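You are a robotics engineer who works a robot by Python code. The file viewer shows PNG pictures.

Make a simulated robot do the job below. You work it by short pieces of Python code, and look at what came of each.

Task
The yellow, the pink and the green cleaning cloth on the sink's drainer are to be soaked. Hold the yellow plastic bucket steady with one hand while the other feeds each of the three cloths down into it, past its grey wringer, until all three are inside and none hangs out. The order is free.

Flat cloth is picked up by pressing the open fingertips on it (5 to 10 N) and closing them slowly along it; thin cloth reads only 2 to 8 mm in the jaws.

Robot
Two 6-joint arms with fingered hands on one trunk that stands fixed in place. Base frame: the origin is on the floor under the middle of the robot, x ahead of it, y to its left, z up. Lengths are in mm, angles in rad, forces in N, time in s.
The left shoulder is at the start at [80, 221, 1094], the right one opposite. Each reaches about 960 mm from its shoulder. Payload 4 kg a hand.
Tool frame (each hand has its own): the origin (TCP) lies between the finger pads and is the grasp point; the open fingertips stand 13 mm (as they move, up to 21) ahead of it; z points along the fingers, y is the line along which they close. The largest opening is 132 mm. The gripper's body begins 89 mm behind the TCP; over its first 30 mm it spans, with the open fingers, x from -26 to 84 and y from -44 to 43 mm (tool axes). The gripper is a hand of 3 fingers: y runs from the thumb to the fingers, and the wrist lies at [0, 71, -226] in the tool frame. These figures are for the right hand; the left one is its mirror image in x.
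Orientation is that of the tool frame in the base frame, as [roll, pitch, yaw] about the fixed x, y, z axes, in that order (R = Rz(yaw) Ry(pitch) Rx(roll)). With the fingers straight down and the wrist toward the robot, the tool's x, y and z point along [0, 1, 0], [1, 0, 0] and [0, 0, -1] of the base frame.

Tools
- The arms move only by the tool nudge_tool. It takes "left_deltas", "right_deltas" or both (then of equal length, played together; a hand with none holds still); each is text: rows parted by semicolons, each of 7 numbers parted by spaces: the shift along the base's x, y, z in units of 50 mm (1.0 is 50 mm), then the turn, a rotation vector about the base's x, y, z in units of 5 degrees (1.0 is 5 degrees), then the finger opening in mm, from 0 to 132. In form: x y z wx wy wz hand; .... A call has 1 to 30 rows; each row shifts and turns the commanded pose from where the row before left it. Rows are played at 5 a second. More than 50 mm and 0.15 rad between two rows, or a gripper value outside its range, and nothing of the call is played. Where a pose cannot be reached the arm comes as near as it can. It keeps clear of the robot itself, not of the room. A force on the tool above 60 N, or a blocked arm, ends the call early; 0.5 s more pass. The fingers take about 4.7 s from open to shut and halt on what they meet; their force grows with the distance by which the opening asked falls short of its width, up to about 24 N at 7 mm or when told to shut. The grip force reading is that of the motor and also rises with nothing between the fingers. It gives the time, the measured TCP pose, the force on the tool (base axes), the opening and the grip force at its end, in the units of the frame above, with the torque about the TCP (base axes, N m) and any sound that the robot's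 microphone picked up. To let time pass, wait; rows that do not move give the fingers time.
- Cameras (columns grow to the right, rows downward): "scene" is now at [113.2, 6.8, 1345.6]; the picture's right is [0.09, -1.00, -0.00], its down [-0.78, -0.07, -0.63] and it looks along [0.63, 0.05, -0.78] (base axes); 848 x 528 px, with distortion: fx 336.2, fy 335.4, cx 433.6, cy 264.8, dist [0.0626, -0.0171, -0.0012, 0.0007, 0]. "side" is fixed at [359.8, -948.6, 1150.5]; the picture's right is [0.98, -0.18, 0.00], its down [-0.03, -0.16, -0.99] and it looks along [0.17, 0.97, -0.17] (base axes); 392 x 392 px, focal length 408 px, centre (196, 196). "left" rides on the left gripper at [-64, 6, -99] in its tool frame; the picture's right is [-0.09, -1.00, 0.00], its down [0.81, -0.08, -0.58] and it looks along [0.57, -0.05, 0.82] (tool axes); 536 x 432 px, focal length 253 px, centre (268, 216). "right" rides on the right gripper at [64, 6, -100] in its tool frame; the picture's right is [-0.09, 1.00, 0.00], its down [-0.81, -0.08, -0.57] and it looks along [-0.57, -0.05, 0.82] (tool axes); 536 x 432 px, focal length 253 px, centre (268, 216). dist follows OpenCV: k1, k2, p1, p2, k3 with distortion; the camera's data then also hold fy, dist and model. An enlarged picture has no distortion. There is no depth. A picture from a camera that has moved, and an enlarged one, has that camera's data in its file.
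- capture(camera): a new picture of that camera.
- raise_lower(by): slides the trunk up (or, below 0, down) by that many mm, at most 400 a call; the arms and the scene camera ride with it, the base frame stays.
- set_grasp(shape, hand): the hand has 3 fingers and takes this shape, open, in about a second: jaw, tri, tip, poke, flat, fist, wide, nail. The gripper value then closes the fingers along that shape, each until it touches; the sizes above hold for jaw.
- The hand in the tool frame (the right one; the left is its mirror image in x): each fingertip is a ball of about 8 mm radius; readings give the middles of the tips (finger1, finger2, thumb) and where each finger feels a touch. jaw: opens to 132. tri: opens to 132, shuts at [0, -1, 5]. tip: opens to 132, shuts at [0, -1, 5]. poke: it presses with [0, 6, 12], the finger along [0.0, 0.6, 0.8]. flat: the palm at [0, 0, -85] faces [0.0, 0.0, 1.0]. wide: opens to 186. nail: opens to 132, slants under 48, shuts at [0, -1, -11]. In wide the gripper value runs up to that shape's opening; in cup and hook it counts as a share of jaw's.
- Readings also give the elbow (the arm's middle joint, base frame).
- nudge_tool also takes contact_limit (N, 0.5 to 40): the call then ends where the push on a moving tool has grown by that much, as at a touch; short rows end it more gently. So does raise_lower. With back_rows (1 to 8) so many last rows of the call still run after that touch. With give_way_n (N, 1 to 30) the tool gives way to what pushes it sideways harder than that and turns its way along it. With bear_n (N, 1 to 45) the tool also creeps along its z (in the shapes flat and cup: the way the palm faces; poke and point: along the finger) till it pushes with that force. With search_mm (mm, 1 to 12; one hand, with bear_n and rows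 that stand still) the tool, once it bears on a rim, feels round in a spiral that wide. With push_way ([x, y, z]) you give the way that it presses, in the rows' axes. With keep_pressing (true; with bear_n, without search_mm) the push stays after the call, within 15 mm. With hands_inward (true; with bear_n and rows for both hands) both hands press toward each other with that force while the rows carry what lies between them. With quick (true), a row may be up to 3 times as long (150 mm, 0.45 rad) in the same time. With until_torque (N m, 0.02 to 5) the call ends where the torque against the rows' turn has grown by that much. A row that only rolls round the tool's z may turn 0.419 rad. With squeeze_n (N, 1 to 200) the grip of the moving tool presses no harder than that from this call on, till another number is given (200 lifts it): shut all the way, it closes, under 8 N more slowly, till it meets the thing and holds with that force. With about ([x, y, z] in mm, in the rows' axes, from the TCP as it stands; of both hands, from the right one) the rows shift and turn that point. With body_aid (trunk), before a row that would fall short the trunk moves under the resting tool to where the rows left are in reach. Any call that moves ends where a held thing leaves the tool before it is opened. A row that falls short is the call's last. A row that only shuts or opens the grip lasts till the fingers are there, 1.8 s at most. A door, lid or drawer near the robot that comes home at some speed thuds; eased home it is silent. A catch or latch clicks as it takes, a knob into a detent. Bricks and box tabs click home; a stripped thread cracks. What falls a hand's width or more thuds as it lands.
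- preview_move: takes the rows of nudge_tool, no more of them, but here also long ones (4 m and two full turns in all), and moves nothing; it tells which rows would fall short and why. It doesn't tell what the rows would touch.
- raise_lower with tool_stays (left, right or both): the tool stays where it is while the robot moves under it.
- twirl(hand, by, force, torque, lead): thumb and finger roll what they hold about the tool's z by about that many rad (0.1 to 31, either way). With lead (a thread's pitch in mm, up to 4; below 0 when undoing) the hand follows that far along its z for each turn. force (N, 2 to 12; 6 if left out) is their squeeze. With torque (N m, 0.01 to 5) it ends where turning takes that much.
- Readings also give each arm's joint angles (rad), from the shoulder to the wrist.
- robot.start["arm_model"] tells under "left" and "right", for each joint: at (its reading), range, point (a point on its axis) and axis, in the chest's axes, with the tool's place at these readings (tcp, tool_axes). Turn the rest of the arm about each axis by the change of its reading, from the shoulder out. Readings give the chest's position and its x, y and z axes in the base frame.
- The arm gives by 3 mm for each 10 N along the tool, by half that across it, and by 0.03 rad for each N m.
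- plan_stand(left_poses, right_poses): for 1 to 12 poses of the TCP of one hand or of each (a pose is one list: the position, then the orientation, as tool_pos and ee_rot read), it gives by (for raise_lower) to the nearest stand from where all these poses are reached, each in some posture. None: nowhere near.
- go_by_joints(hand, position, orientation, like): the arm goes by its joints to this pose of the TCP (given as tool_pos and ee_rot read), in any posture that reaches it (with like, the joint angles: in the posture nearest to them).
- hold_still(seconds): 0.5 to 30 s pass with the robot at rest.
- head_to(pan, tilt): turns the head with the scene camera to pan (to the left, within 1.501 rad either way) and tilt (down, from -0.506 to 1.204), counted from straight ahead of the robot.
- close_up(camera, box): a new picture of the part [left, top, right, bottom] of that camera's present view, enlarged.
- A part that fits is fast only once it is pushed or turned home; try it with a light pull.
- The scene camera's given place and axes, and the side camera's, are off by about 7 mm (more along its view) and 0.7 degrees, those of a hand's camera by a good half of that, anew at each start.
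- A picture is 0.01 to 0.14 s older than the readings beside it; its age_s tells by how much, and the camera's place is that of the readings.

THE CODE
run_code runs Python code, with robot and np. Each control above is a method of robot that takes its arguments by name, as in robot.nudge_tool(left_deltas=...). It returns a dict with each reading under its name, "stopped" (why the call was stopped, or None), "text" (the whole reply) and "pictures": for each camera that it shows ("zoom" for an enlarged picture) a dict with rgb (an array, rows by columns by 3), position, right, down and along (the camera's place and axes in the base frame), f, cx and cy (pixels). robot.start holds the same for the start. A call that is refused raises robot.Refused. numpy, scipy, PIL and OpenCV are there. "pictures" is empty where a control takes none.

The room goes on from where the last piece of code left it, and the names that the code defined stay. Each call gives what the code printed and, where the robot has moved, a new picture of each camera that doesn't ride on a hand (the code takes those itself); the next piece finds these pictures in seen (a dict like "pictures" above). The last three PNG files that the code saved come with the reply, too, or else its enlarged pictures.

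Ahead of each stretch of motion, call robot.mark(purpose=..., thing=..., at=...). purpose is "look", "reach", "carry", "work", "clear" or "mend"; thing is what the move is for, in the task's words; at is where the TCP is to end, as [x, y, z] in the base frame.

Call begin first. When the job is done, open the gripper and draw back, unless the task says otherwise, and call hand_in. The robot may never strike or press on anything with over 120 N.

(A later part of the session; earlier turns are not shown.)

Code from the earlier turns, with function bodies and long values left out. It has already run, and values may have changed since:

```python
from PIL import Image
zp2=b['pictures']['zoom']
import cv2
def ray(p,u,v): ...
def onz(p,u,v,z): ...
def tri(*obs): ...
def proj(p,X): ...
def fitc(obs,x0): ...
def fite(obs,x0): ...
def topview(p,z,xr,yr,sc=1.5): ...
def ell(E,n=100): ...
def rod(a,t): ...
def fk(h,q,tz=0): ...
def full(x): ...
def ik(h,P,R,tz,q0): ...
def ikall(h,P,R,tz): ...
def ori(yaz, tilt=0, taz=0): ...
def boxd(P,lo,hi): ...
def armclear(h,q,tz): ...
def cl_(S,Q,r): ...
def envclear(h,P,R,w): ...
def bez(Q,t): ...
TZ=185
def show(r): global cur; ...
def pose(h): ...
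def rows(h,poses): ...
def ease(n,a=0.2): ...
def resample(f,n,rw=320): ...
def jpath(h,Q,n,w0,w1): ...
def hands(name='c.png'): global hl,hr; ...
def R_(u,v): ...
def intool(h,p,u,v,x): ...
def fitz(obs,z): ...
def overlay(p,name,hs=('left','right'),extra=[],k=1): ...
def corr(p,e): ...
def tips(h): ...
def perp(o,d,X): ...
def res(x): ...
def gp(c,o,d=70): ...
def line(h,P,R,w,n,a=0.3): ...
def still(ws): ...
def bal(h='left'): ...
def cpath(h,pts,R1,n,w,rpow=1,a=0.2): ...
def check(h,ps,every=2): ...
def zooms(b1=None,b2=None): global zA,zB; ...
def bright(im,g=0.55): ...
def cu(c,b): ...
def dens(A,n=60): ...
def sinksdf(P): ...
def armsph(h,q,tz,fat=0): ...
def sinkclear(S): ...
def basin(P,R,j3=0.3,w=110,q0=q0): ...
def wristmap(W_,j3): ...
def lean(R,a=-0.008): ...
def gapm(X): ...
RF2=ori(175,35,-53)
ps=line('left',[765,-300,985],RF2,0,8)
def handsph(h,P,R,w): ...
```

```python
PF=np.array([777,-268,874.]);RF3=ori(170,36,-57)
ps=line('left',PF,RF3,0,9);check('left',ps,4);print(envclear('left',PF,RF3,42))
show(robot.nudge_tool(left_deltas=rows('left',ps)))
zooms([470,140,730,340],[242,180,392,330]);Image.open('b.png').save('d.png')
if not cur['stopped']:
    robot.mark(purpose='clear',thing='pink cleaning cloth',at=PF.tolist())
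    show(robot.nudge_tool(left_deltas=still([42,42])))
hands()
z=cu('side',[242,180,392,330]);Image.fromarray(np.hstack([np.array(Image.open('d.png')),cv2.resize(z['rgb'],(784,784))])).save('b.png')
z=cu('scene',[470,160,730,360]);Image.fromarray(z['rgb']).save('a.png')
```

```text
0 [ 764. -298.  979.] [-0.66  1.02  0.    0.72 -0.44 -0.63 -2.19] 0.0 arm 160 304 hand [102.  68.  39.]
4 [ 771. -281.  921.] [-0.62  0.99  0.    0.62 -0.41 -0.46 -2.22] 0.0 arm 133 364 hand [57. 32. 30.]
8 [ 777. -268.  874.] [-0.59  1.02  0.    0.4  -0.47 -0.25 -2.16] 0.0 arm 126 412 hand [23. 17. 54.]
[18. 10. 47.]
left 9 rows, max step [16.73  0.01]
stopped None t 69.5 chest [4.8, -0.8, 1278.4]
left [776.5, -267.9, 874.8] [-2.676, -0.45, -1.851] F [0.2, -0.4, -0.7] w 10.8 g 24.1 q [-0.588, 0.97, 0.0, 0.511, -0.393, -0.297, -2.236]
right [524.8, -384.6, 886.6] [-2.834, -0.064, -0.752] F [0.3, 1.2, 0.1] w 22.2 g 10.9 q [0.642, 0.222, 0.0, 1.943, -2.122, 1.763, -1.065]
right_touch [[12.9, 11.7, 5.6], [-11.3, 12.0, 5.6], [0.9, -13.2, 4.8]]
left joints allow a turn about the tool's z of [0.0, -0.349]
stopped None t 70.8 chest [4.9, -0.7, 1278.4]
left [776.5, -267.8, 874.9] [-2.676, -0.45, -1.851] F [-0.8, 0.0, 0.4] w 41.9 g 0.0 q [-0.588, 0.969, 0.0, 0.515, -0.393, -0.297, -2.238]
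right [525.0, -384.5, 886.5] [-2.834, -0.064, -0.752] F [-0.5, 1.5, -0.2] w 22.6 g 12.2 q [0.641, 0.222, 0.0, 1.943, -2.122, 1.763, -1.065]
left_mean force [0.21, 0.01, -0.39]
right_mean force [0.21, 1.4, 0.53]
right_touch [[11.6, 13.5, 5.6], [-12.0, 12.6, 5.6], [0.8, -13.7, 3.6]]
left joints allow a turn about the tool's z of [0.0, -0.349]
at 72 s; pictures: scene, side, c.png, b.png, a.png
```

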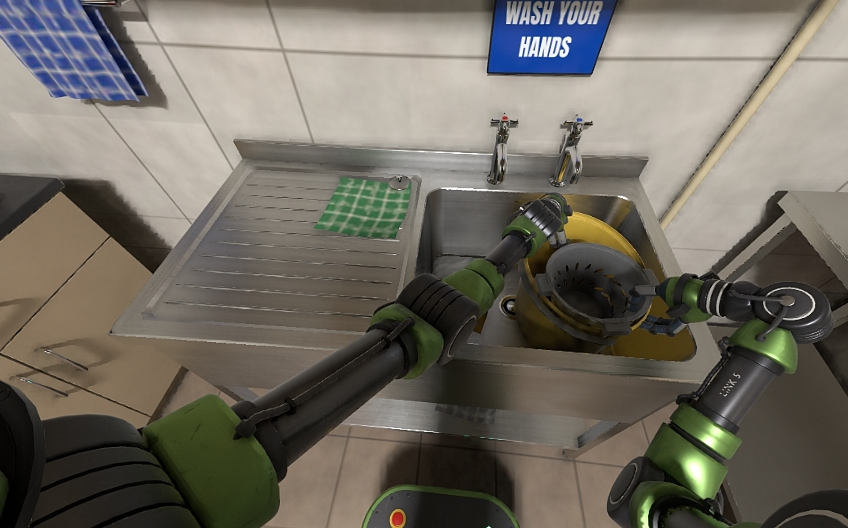

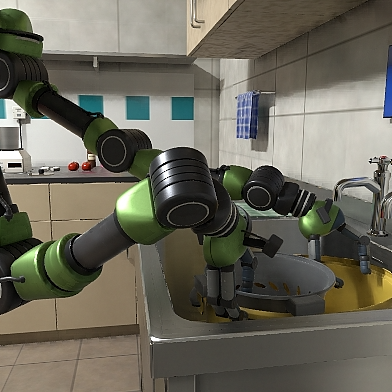

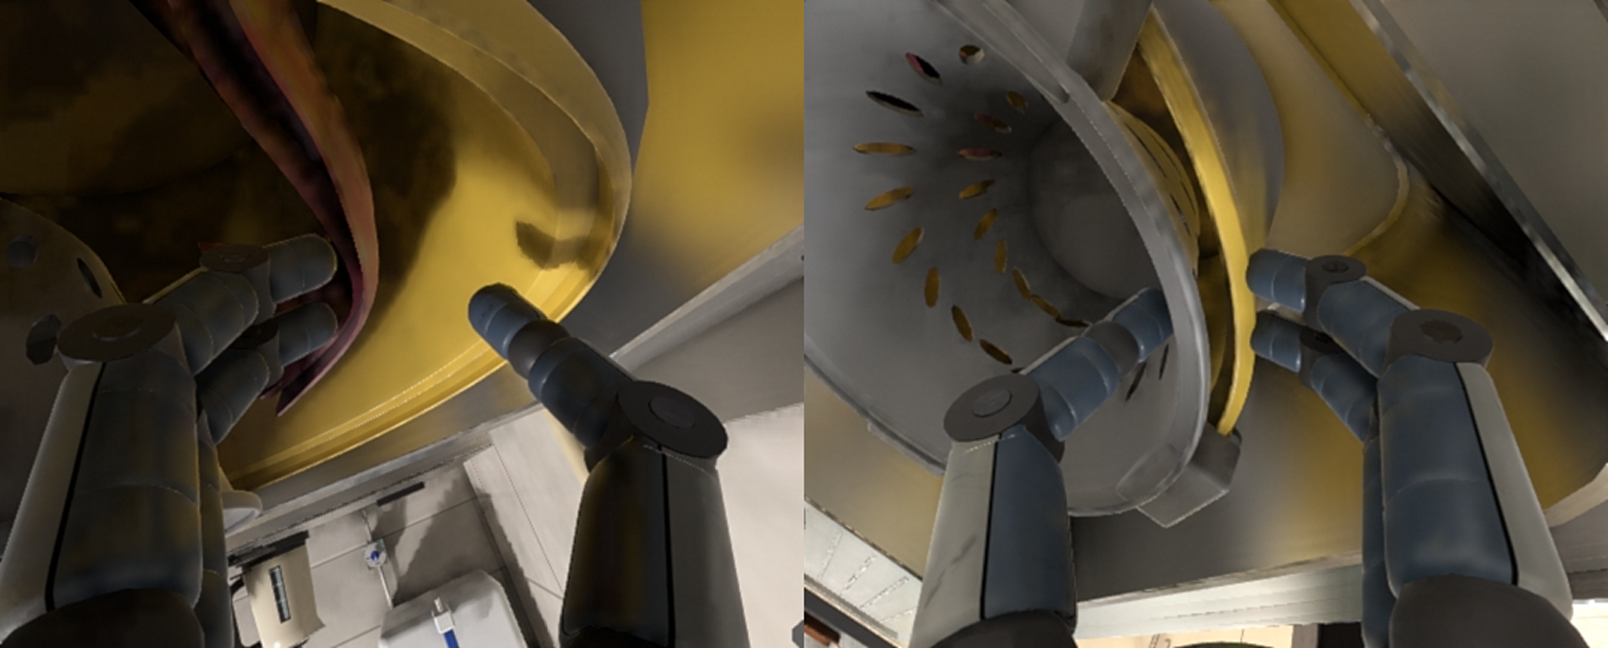

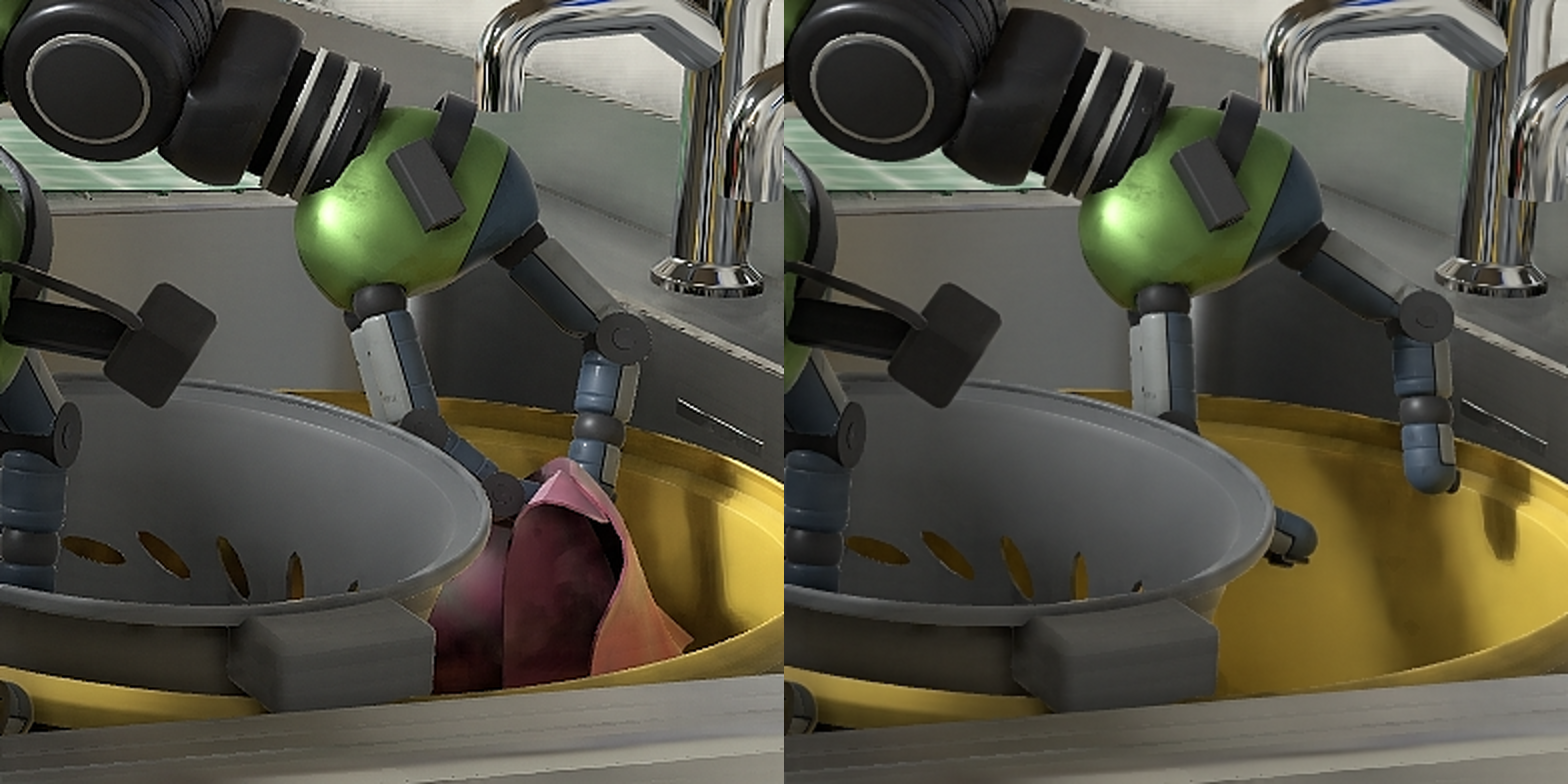

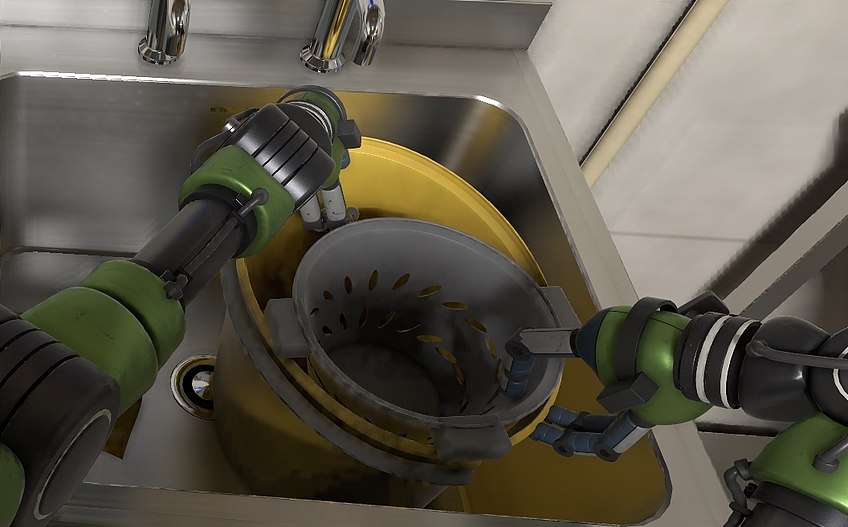

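```python
hl=robot.capture(camera='left')['pictures']['left'];Image.fromarray(bright(hl['rgb'])).resize((1072,864),Image.LANCZOS).save('a.png')
plug0=cu('scene',[370,160,430,200]);Image.fromarray(plug0['rgb']).save('b.png')
for yaz in (266,250,235):
  for P in ([770,273,905],[780,272,905]):
    q,e=ik('left',np.array(P,float),ori(yaz),TZ,[0,0.8,0,0.8,-0.5,-1.5,-2.2]);print(yaz,P,q,round(e,1))
for yaz in (195,200):
  for P in ([815,300,905],):
    q,e=ik('left',np.array(P,float),ori(yaz),TZ,[0,0.8,0,0.8,-0.5,-1.5,-2.2]);print(yaz,P,q,round(e,1))
```

```text
266 [770, 273, 905] [-0.03  1.03  0.    0.69 -0.7  -1.66 -1.7 ] 0.0
266 [780, 272, 905] [-0.03  1.1   0.    0.55 -0.7  -1.6  -1.65] 0.0
250 [770, 273, 905] [-0.02  0.93  0.    0.87 -0.65 -1.55 -1.97] 0.0
250 [780, 272, 905] [-0.02  0.98  0.    0.78 -0.66 -1.52 -1.94] 0.0
235 [770, 273, 905] [-0.01  0.87  0.    1.   -0.56 -1.45 -2.22] 0.0
235 [780, 272, 905] [-0.01  0.91  0.    0.93 -0.57 -1.42 -2.2 ] 0.0
195 [815, 300, 905] [ 0.09  0.95  0.    0.84 -0.12 -1.11 -2.95] 0.0
200 [815, 300, 905] [ 0.08  0.95  0.    0.83 -0.19 -1.12 -2.85] 0.0
at 72 s; pictures: a.png, b.png
```

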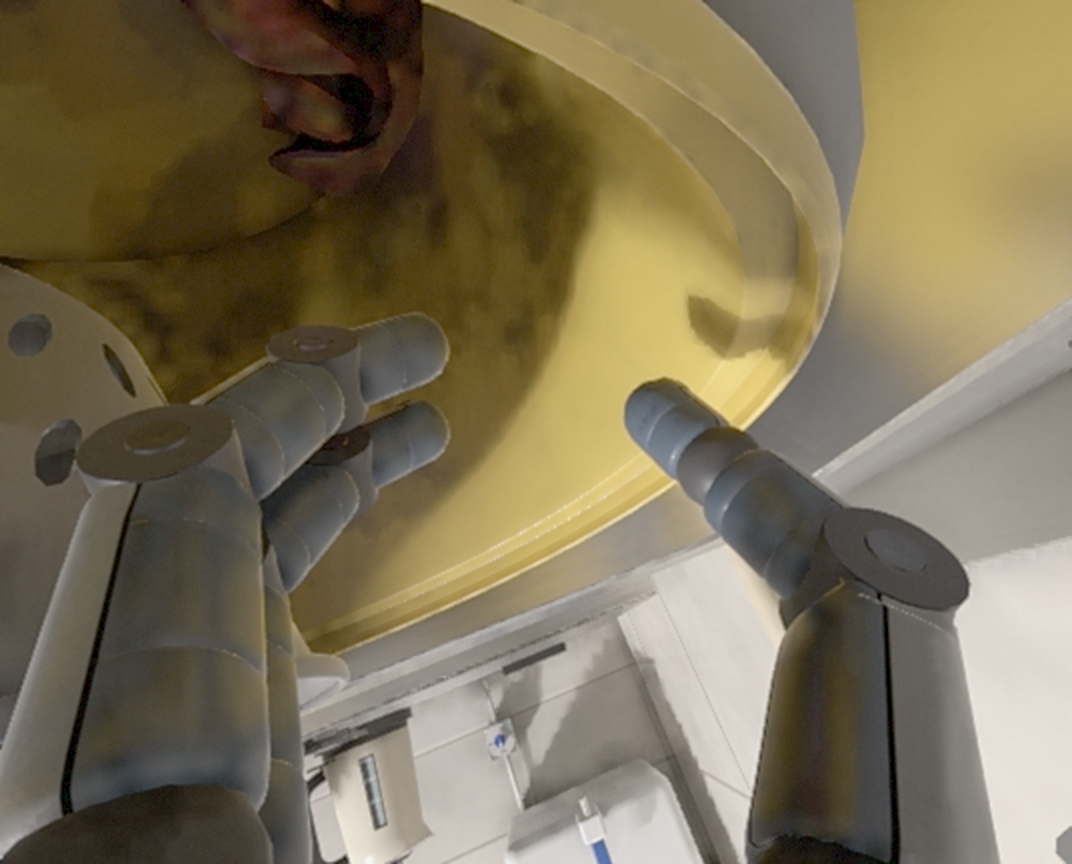

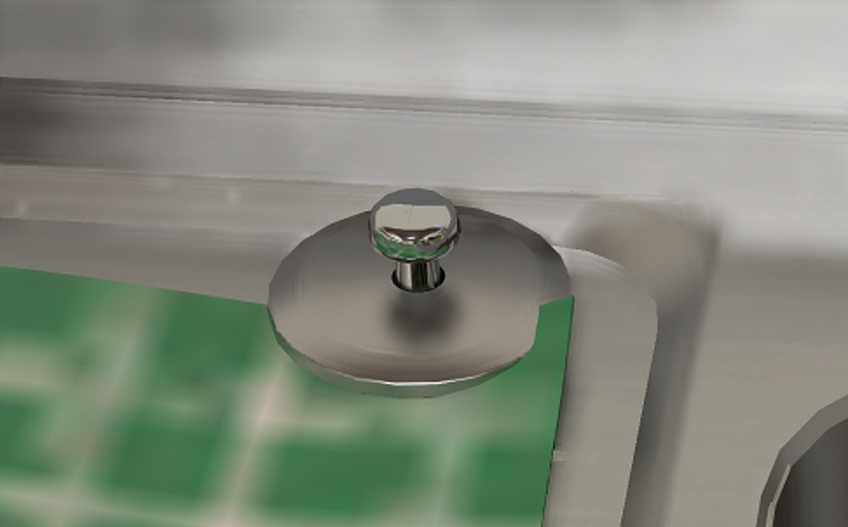

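```python
RG=lean(ori(194),-0.005);Gg=np.array([810,238.])
ps=cpath('left',[(772,-262,1010),(660,-130,1010),(790,238,1030),np.r_[Gg,919]],RG,22,126,1.0)
ps=[(P,R,42 if i<3 else 126) for i,(P,R,w) in enumerate(ps)]
check('left',[(P,R,min(126,42+max(0,i-2)*6)) for i,(P,R,w) in enumerate(ps)]+[(np.r_[Gg,905],RG,126)],1)
```

```text
0 [ 776. -267.  882.] [-0.59  0.99  0.    0.49 -0.41 -0.31 -2.22] 0.0 arm 121 405 hand [21.  8. 41.]
1 [ 775. -265.  896.] [-0.59  0.97  0.    0.58 -0.35 -0.4  -2.28] 0.0 arm 122 387 hand [27. 12. 33.]
2 [ 771. -259.  917.] [-0.59  0.94  0.    0.71 -0.31 -0.53 -2.33] 0.0 arm 124 362 hand [41. 20. 28.]
3 [ 763. -244.  942.] [-0.59  0.91  0.    0.87 -0.29 -0.7  -2.38] 0.0 arm 127 331 hand [58. 31. 32.]
4 [ 754. -220.  962.] [-0.58  0.87  0.    1.02 -0.27 -0.85 -2.43] 0.0 arm 120 305 hand [60. 45. 49.]
5 [ 746. -191.  977.] [-0.55  0.84  0.    1.14 -0.25 -0.98 -2.47] 0.0 arm 111 286 hand [63. 61. 72.]
6 [ 741. -160.  987.] [-0.52  0.82  0.    1.24 -0.23 -1.08 -2.51] 0.0 arm 103 271 hand [72. 79. 63.]
7 [ 738. -127.  993.] [-0.49  0.8   0.    1.31 -0.21 -1.16 -2.55] 0.0 arm 97 261 hand [ 87. 100.  44.]
8 [736. -94. 998.] [-0.45  0.78  0.    1.37 -0.2  -1.23 -2.59] 0.0 arm 92 252 hand [102. 123.  33.]
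9 [ 737.  -61. 1001.] [-0.4   0.77  0.    1.41 -0.18 -1.28 -2.63] 0.0 arm 89 246 hand [121. 149.  38.]
10 [ 739.  -28. 1002.] [-0.36  0.76  0.    1.44 -0.16 -1.32 -2.67] 0.0 arm 87 241 hand [144. 176.  57.]
11 [ 742.    5. 1002.] [-0.31  0.76  0.    1.46 -0.14 -1.35 -2.71] 0.0 arm 85 237 hand [168. 204.  84.]
12 [ 747.   38. 1001.] [-0.26  0.76  0.    1.46 -0.12 -1.38 -2.75] 0.0 arm 86 235 hand [194. 232. 114.]
13 [753.  71. 999.] [-0.21  0.77  0.    1.44 -0.11 -1.39 -2.78] 0.0 arm 87 235 hand [221. 261. 146.]
14 [760. 103. 995.] [-0.16  0.78  0.    1.42 -0.1  -1.39 -2.82] 0.0 arm 90 236 hand [248. 290. 178.]
15 [768. 135. 989.] [-0.12  0.8   0.    1.37 -0.09 -1.38 -2.85] 0.0 arm 94 239 hand [275. 319. 211.]
16 [777. 166. 981.] [-0.07  0.82  0.    1.31 -0.09 -1.37 -2.88] 0.0 arm 100 245 hand [301. 347. 235.]
17 [787. 196. 970.] [-0.04  0.85  0.    1.23 -0.09 -1.33 -2.9 ] 0.0 arm 108 254 hand [326. 375. 253.]
18 [797. 219. 955.] [-0.01  0.88  0.    1.13 -0.11 -1.29 -2.92] 0.0 arm 118 266 hand [346. 397. 268.]
19 [805. 233. 939.] [ 0.    0.9   0.    1.03 -0.13 -1.24 -2.91] 0.0 arm 126 280 hand [357. 410. 274.]
20 [809. 237. 926.] [ 0.    0.92  0.    0.96 -0.15 -1.2  -2.9 ] 0.0 arm 132 292 hand [359. 414. 275.]
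21 [810. 238. 919.] [-0.    0.93  0.    0.93 -0.17 -1.19 -2.89] 0.0 arm 134 299 hand [359. 414. 274.]
22 [810. 238. 905.] [-0.    0.92  0.    0.9  -0.17 -1.15 -2.88] 0.0 arm 131 313 hand [358. 413. 273.]
at 72 s; pictures: none, as the robot has not moved
```

```python
robot.mark(purpose='reach',thing='green cleaning cloth',at=[810,238,908])
show(robot.nudge_tool(left_deltas=rows('left',ps)))
if not cur['stopped']:
    show(robot.nudge_tool(left_deltas='; '.join(['0 0 -0.05 0 0 0 126']*9),contact_limit=5))
bal();hands()
zz=cu('left',[380,220,536,380]);Image.fromarray(zz['rgb']).resize((1072,864),Image.LANCZOS).save('a.png')
```

```text
left 22 rows, max step [33.29  0.05]
stopped None t 77.1 chest [3.5, -1.6, 1278.8]
left [809.2, 239.3, 919.4] [3.135, 0.003, -1.329] F [0.2, -0.9, -0.6] w 125.7 g 0.1 q [0.003, 0.916, 0.0, 0.962, -0.162, -1.203, -2.899]
right [525.0, -384.4, 886.6] [-2.837, -0.064, -0.756] F [0.8, -0.1, -0.3] w 22.5 g 11.9 q [0.642, 0.222, 0.0, 1.943, -2.122, 1.763, -1.066]
right_touch [[12.3, 13.4, 6.0], [-11.3, 12.4, 6.6], [0.8, -14.3, 3.9]]
left joints allow a turn about the tool's z of [0.0, -0.873]
stopped stopped in row 8 (left hand): the force on the tool changed by as much as was asked; the commanded pose now lies on the row's line, as far along as the tool got t 79.2 chest [3.3, -1.6, 1278.7]
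left [810.2, 238.3, 909.6] [-3.141, 0.002, -1.33] F [-0.2, 0.0, 2.1] w 126.9 g 0.0 q [0.0, 0.908, 0.0, 0.948, -0.168, -1.171, -2.89]
right [524.9, -384.5, 886.5] [-2.833, -0.063, -0.755] F [0.9, 0.7, 0.1] w 22.8 g 12.0 q [0.644, 0.223, 0.0, 1.941, -2.121, 1.763, -1.066]
right_touch [[11.9, 12.9, 6.0], [-10.7, 12.5, 5.9], [1.2, -14.0, 3.8]]
left joints allow a turn about the tool's z of [0.0, -0.873]
stopped in row 8 (left hand) the force on the tool changed by as much as was asked; the commanded pose now lies on the row's line, as far along as the tool got
tool F [-0.05  0.19 -2.1 ] M [ 0.12 -0.01 -0.01] centre of push x,y [ -6.  -55.4] tips z [904.68 904.23 905.64] [[-12.1, 70.9, 4.9], [12.3, 71.4, 5.3], [0.0, -72.9, 4.0]]
at 79 s; pictures: scene, side, c.png, a.png
```

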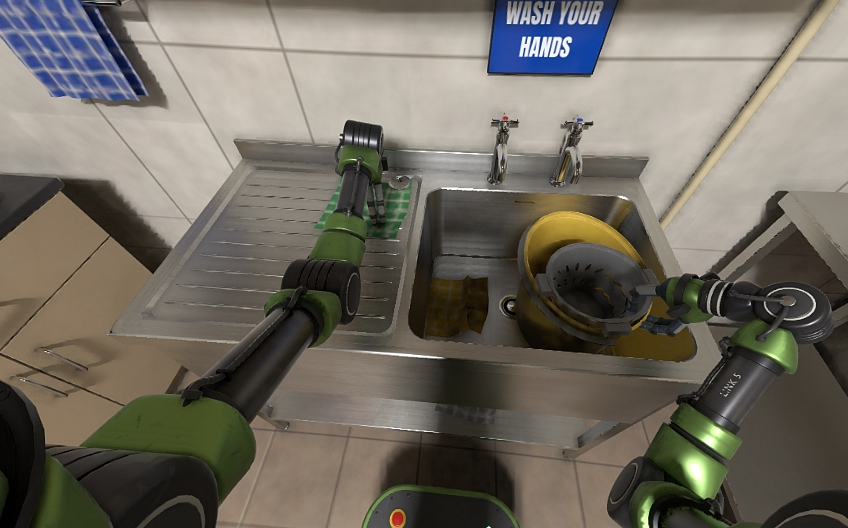

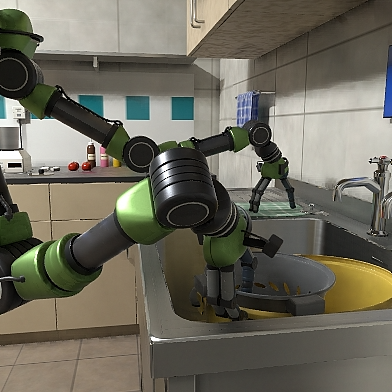

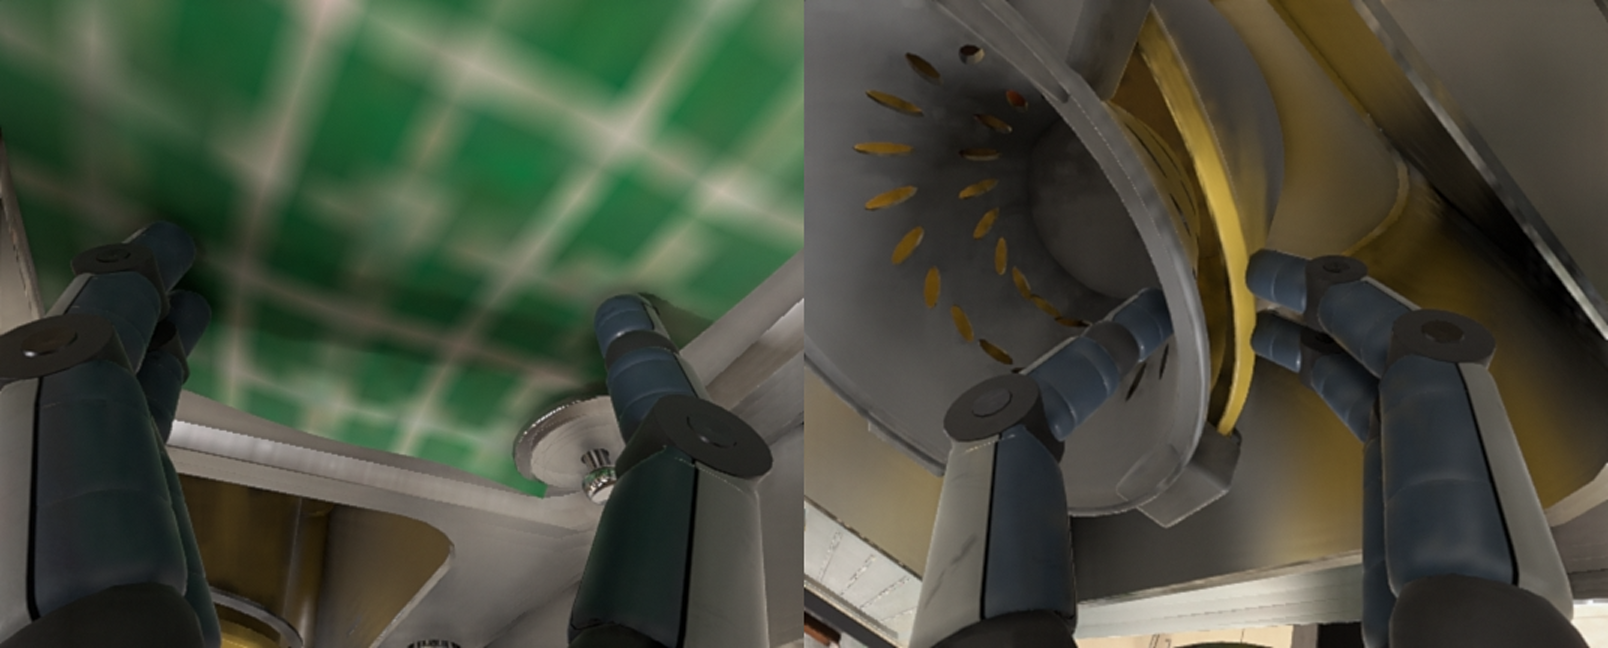

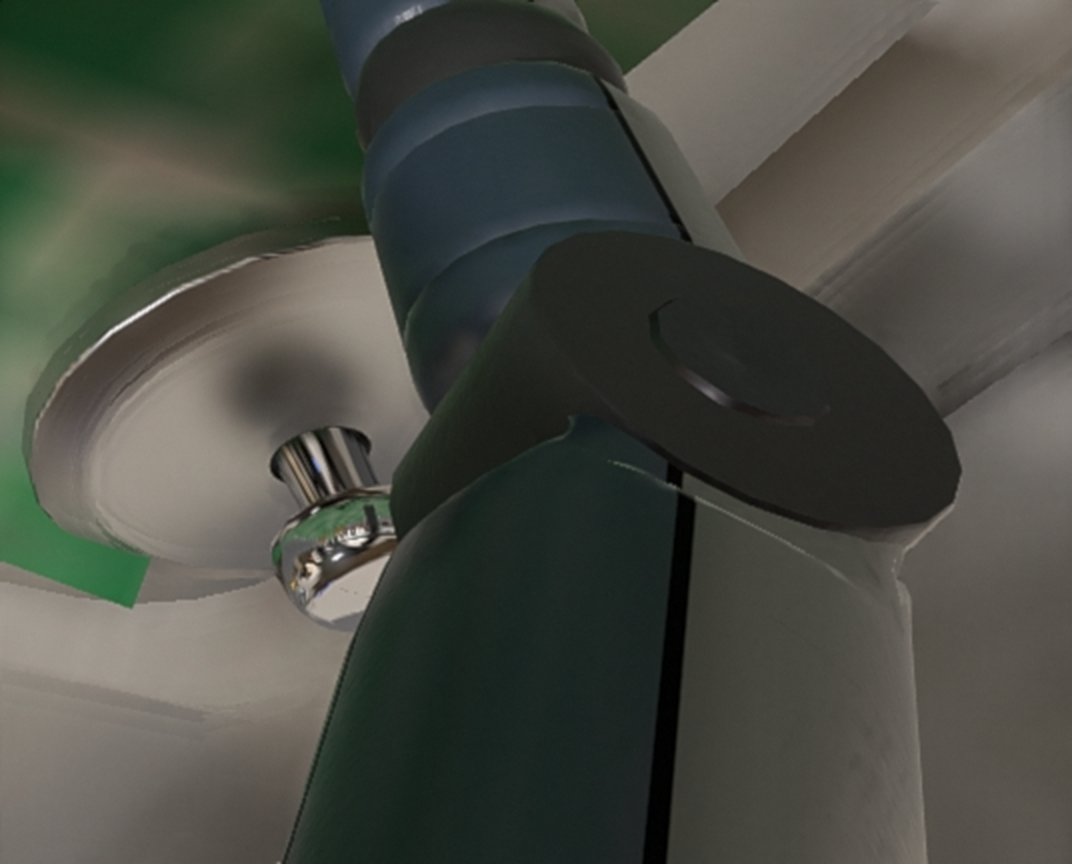

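```python
robot.mark(purpose='work',thing='pinch up the green cleaning cloth',at=cur['left_tool_pos'])
show(robot.nudge_tool(left_deltas=still([126]+list(np.linspace(121,81,9))),bear_n=8))
bal();hands()
def plug():
    z=cu('side',[280,190,335,225]);Image.fromarray(cv2.resize(np.hstack([zp2['rgb'],z['rgb']]),None,fx=1.6,fy=1.6)).save('a.png')
plug()
```

```text
stopped None t 83.6 chest [2.3, -0.3, 1278.8]
left [809.1, 237.2, 909.4] [3.138, 0.001, -1.33] F [-1.4, -0.6, 6.2] w 53.0 g 12.0 q [0.002, 0.911, 0.0, 0.937, -0.166, -1.171, -2.89]
right [524.6, -384.5, 886.5] [-2.833, -0.063, -0.755] F [0.4, 0.0, 0.7] w 22.8 g 11.2 q [0.642, 0.223, 0.0, 1.939, -2.122, 1.763, -1.066]
left_mean force [0.05, -0.05, 7.13]
right_mean force [0.73, 0.59, 0.04]
right_touch [[12.7, 13.1, 6.4], [-10.1, 11.9, 6.1], [0.9, -13.5, 4.4]]
left joints allow a turn about the tool's z of [0.0, -0.873]
tool F [ 0.24  1.52 -6.19] M [-0.25 -0.02  0.  ] centre of push x,y [-3.4 40.7] tips z [905.14 904.71 905.99] [[-12.4, 35.0, 4.4], [11.7, 35.2, 4.8], [-0.1, -31.8, 3.3]]
at 84 s; pictures: scene, side, c.png, a.png
```

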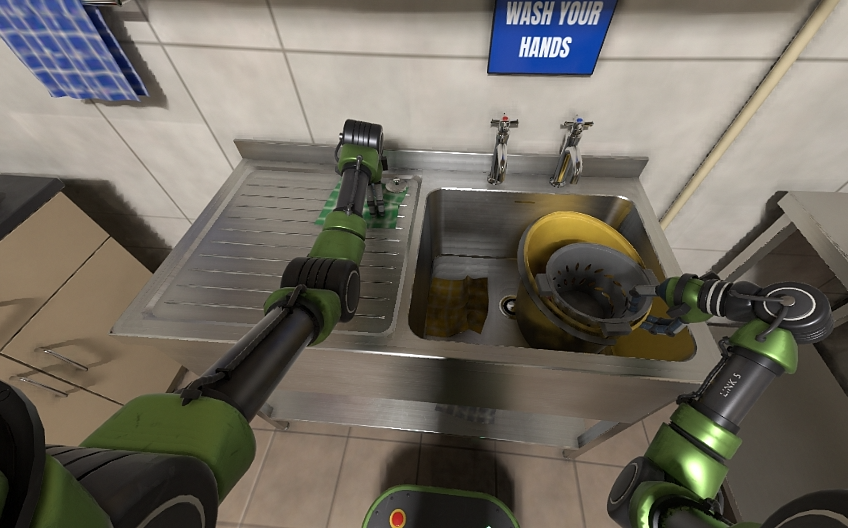

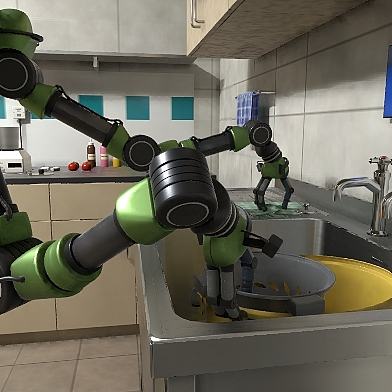

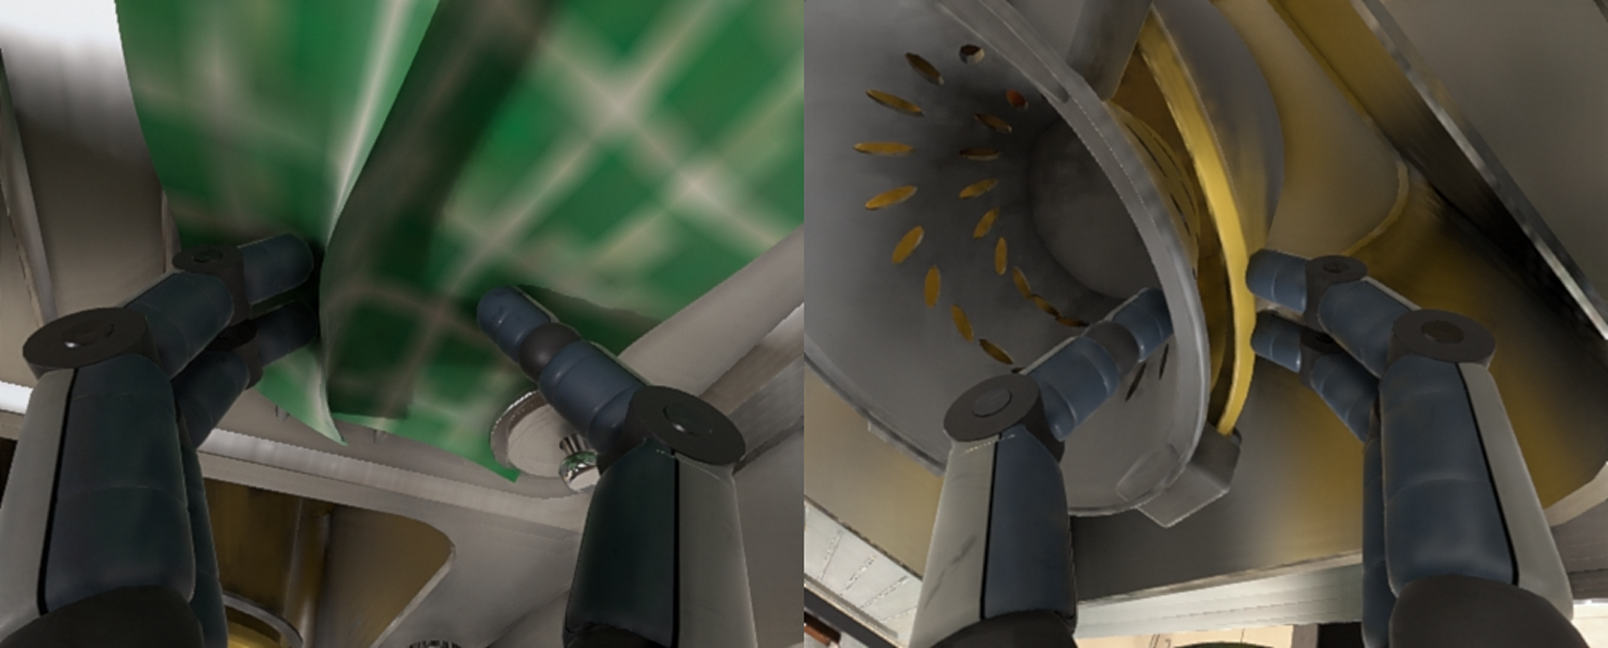

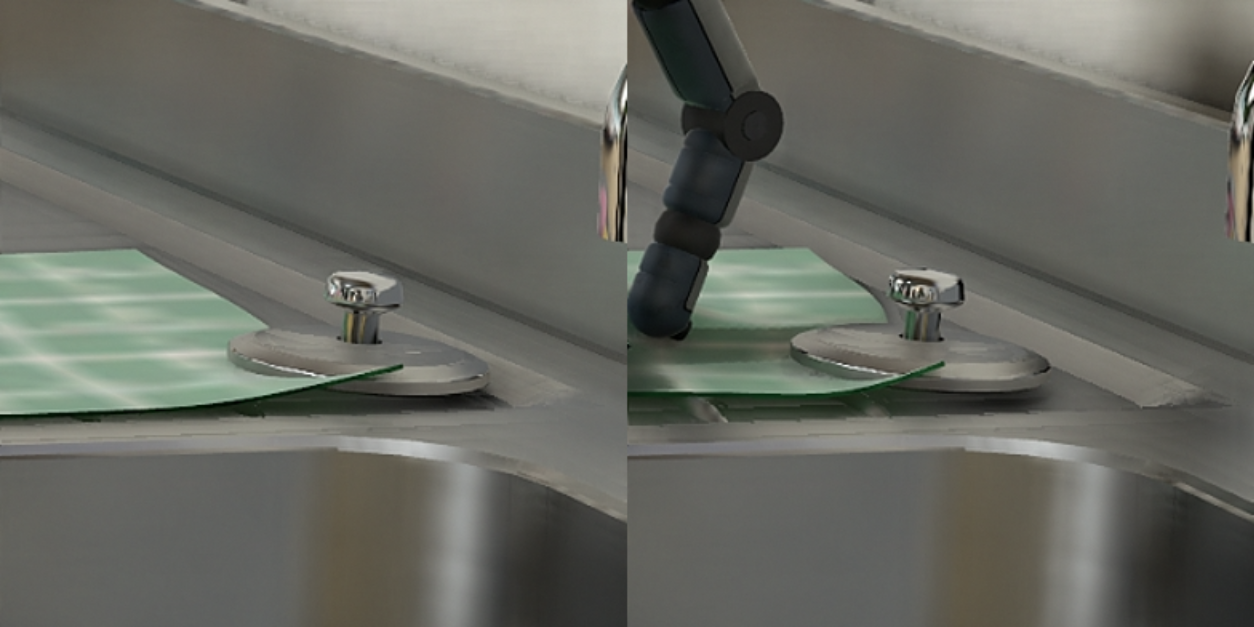

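```python
P,R=pose('left');d=-R[:,1].copy();d[2]=0
rv=np.degrees(R[:,0]*-0.008)/5
ws=list(np.linspace(48,0,11))
L='; '.join('%.4f %.4f 0 %.4f %.4f %.4f %.1f'%(*(d[:2]*(2.9 if i<9 else 0)/50),*(rv*(i==0)),w) for i,w in enumerate(ws))+'; '+still([0,0])
show(robot.nudge_tool(left_deltas=L,bear_n=8))
bal();hands();plug()
z=cu('scene',[330,150,450,230]);Image.fromarray(z['rgb']).save('b.png')
```

```text
stopped None t 88.6 chest [2.4, -0.3, 1278.8]
left [835.6, 244.6, 907.6] [3.134, 0.002, -1.331] F [-0.6, -0.6, 6.4] w 13.6 g 23.6 q [0.01, 1.038, 0.0, 0.686, -0.171, -1.049, -2.878]
right [524.7, -384.5, 886.6] [-2.833, -0.063, -0.755] F [0.5, 1.6, 1.0] w 22.8 g 11.8 q [0.642, 0.223, 0.0, 1.939, -2.122, 1.763, -1.066]
left_mean force [-1.37, -0.22, 7.96]
right_mean force [1.12, 0.77, -0.04]
right_touch [[11.1, 13.0, 5.9], [-10.8, 11.6, 6.4], [0.5, -14.1, 3.9]]
left joints allow a turn about the tool's z of [0.0, -0.524]
tool F [ 0.43  0.77 -6.4 ] M [0. 0. 0.] centre of push x,y [ 0. -0.] tips z [904.6  905.04 908.25] [[-11.6, 10.5, 3.1], [12.1, 8.8, 2.6], [-0.5, -7.2, -0.7]]
at 89 s; pictures: scene, side, c.png, a.png, b.png
```

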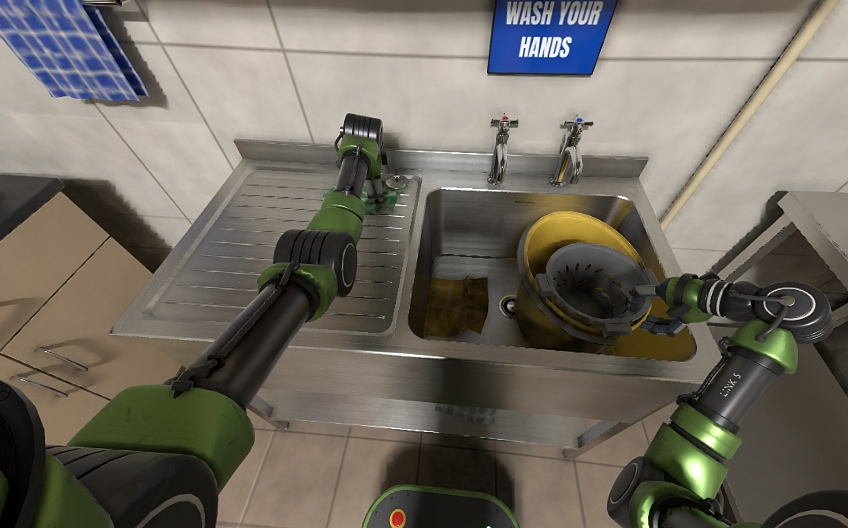

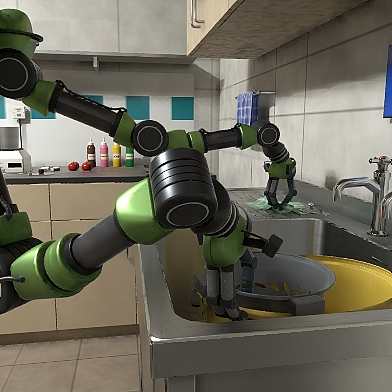

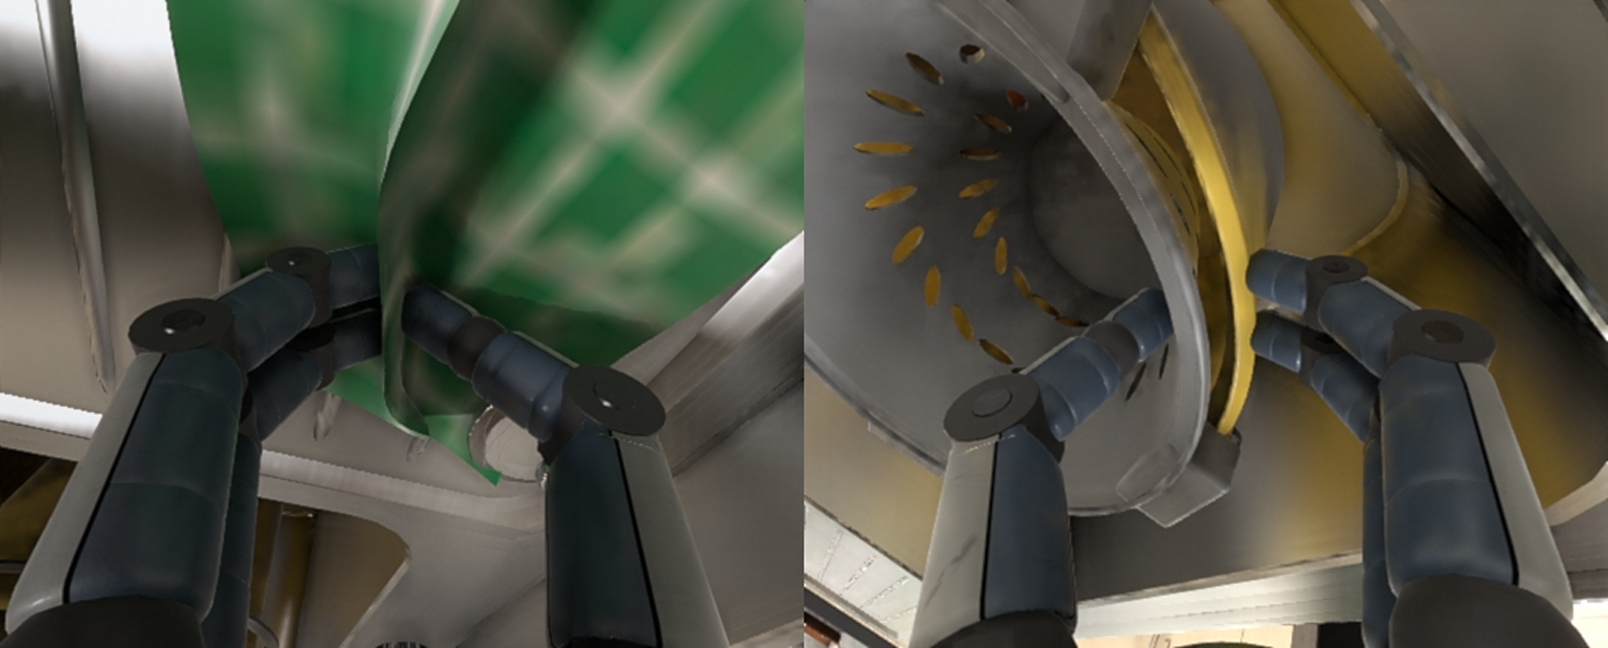

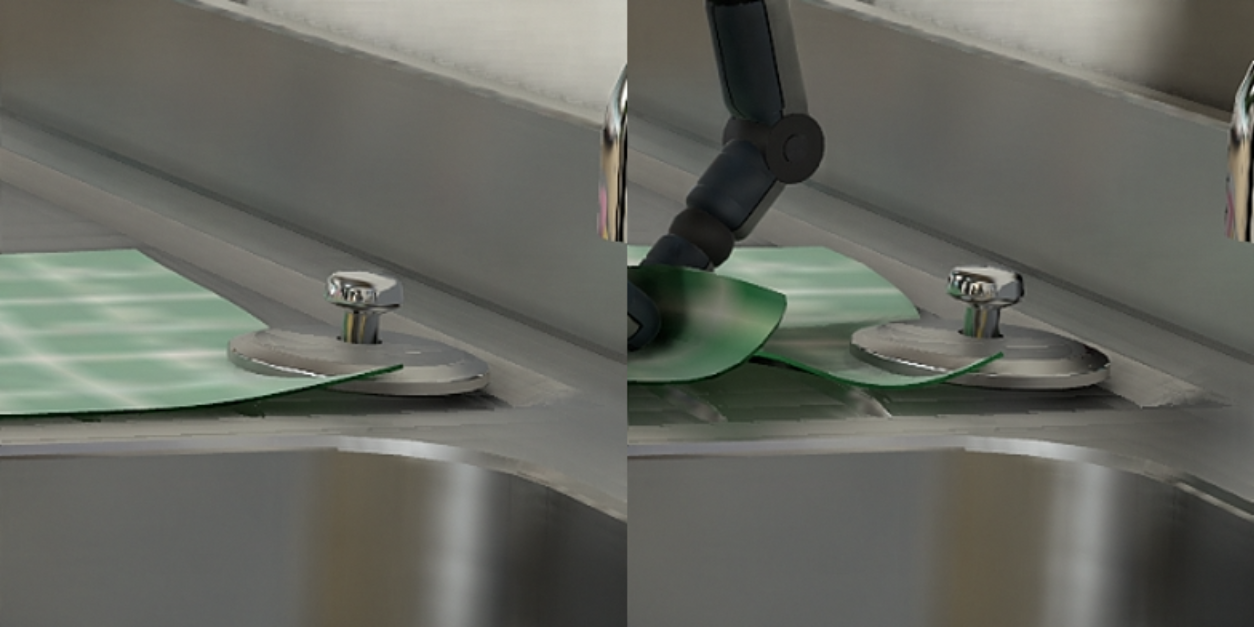

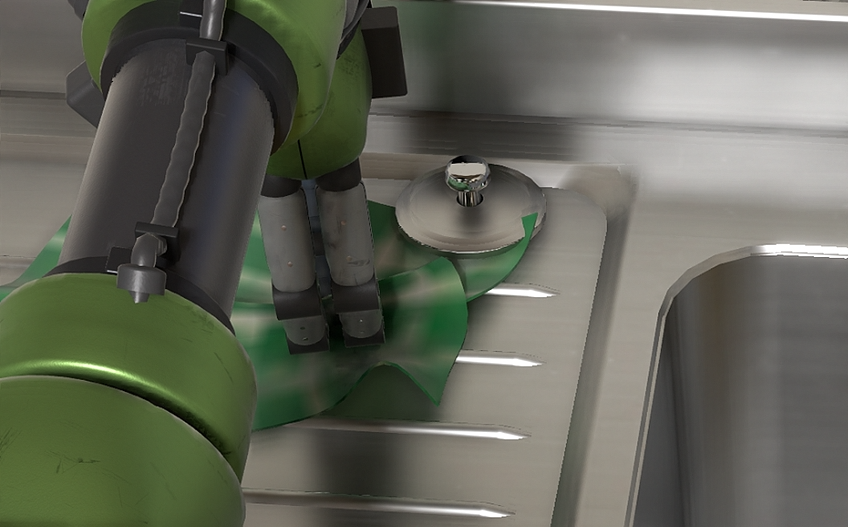

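```python
ps=cpath('left',[(838,244,940),(857,234,972)],ori(194,8,-10),9,0,1.0,0.25);check('left',ps,4)
robot.mark(purpose='work',thing='peel the green cleaning cloth from under the plug',at=[857,234,1010])
show(robot.nudge_tool(left_deltas=rows('left',ps)))
hands()
def plug():
    z=cu('side',[262,165,332,228]);Image.fromarray(cv2.resize(z['rgb'],None,fx=2,fy=2,interpolation=cv2.INTER_CUBIC)).save('a.png')
    z2=cu('scene',[330,140,450,220]);Image.fromarray(z2['rgb']).save('b.png');return z,z2
pa,pb=plug()
```

```text
0 [836. 245. 911.] [ 0.01  1.04  0.    0.68 -0.17 -1.05 -2.88] 0.0 arm 153 307 hand [390. 450. 278.]
4 [844. 241. 946.] [ 0.01  1.01  0.    0.83 -0.16 -1.08 -2.88] 0.0 arm 161 278 hand [394. 454. 279.]
8 [857. 234. 972.] [ 0.    1.03  0.    0.86 -0.16 -1.07 -2.86] 0.0 arm 167 257 hand [397. 457. 277.]
left 9 rows, max step [9.11 0.02]
stopped None t 90.8 chest [4.8, -0.4, 1279.4]
left [857.0, 233.9, 966.9] [-3.023, -0.057, -1.331] F [-0.8, -0.4, -0.4] w 13.1 g 24.0 q [0.005, 1.018, 0.0, 0.869, -0.147, -1.079, -2.868]
right [524.8, -384.4, 886.5] [-2.833, -0.063, -0.755] F [-1.5, 1.2, -0.3] w 22.9 g 11.8 q [0.644, 0.222, 0.0, 1.943, -2.121, 1.765, -1.066]
right_touch [[11.5, 12.8, 6.4], [-11.1, 11.7, 5.8], [0.9, -13.7, 4.2]]
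left joints allow a turn about the tool's z of [0.0, -0.873]
at 91 s; pictures: scene, side, c.png, a.png, b.png
```

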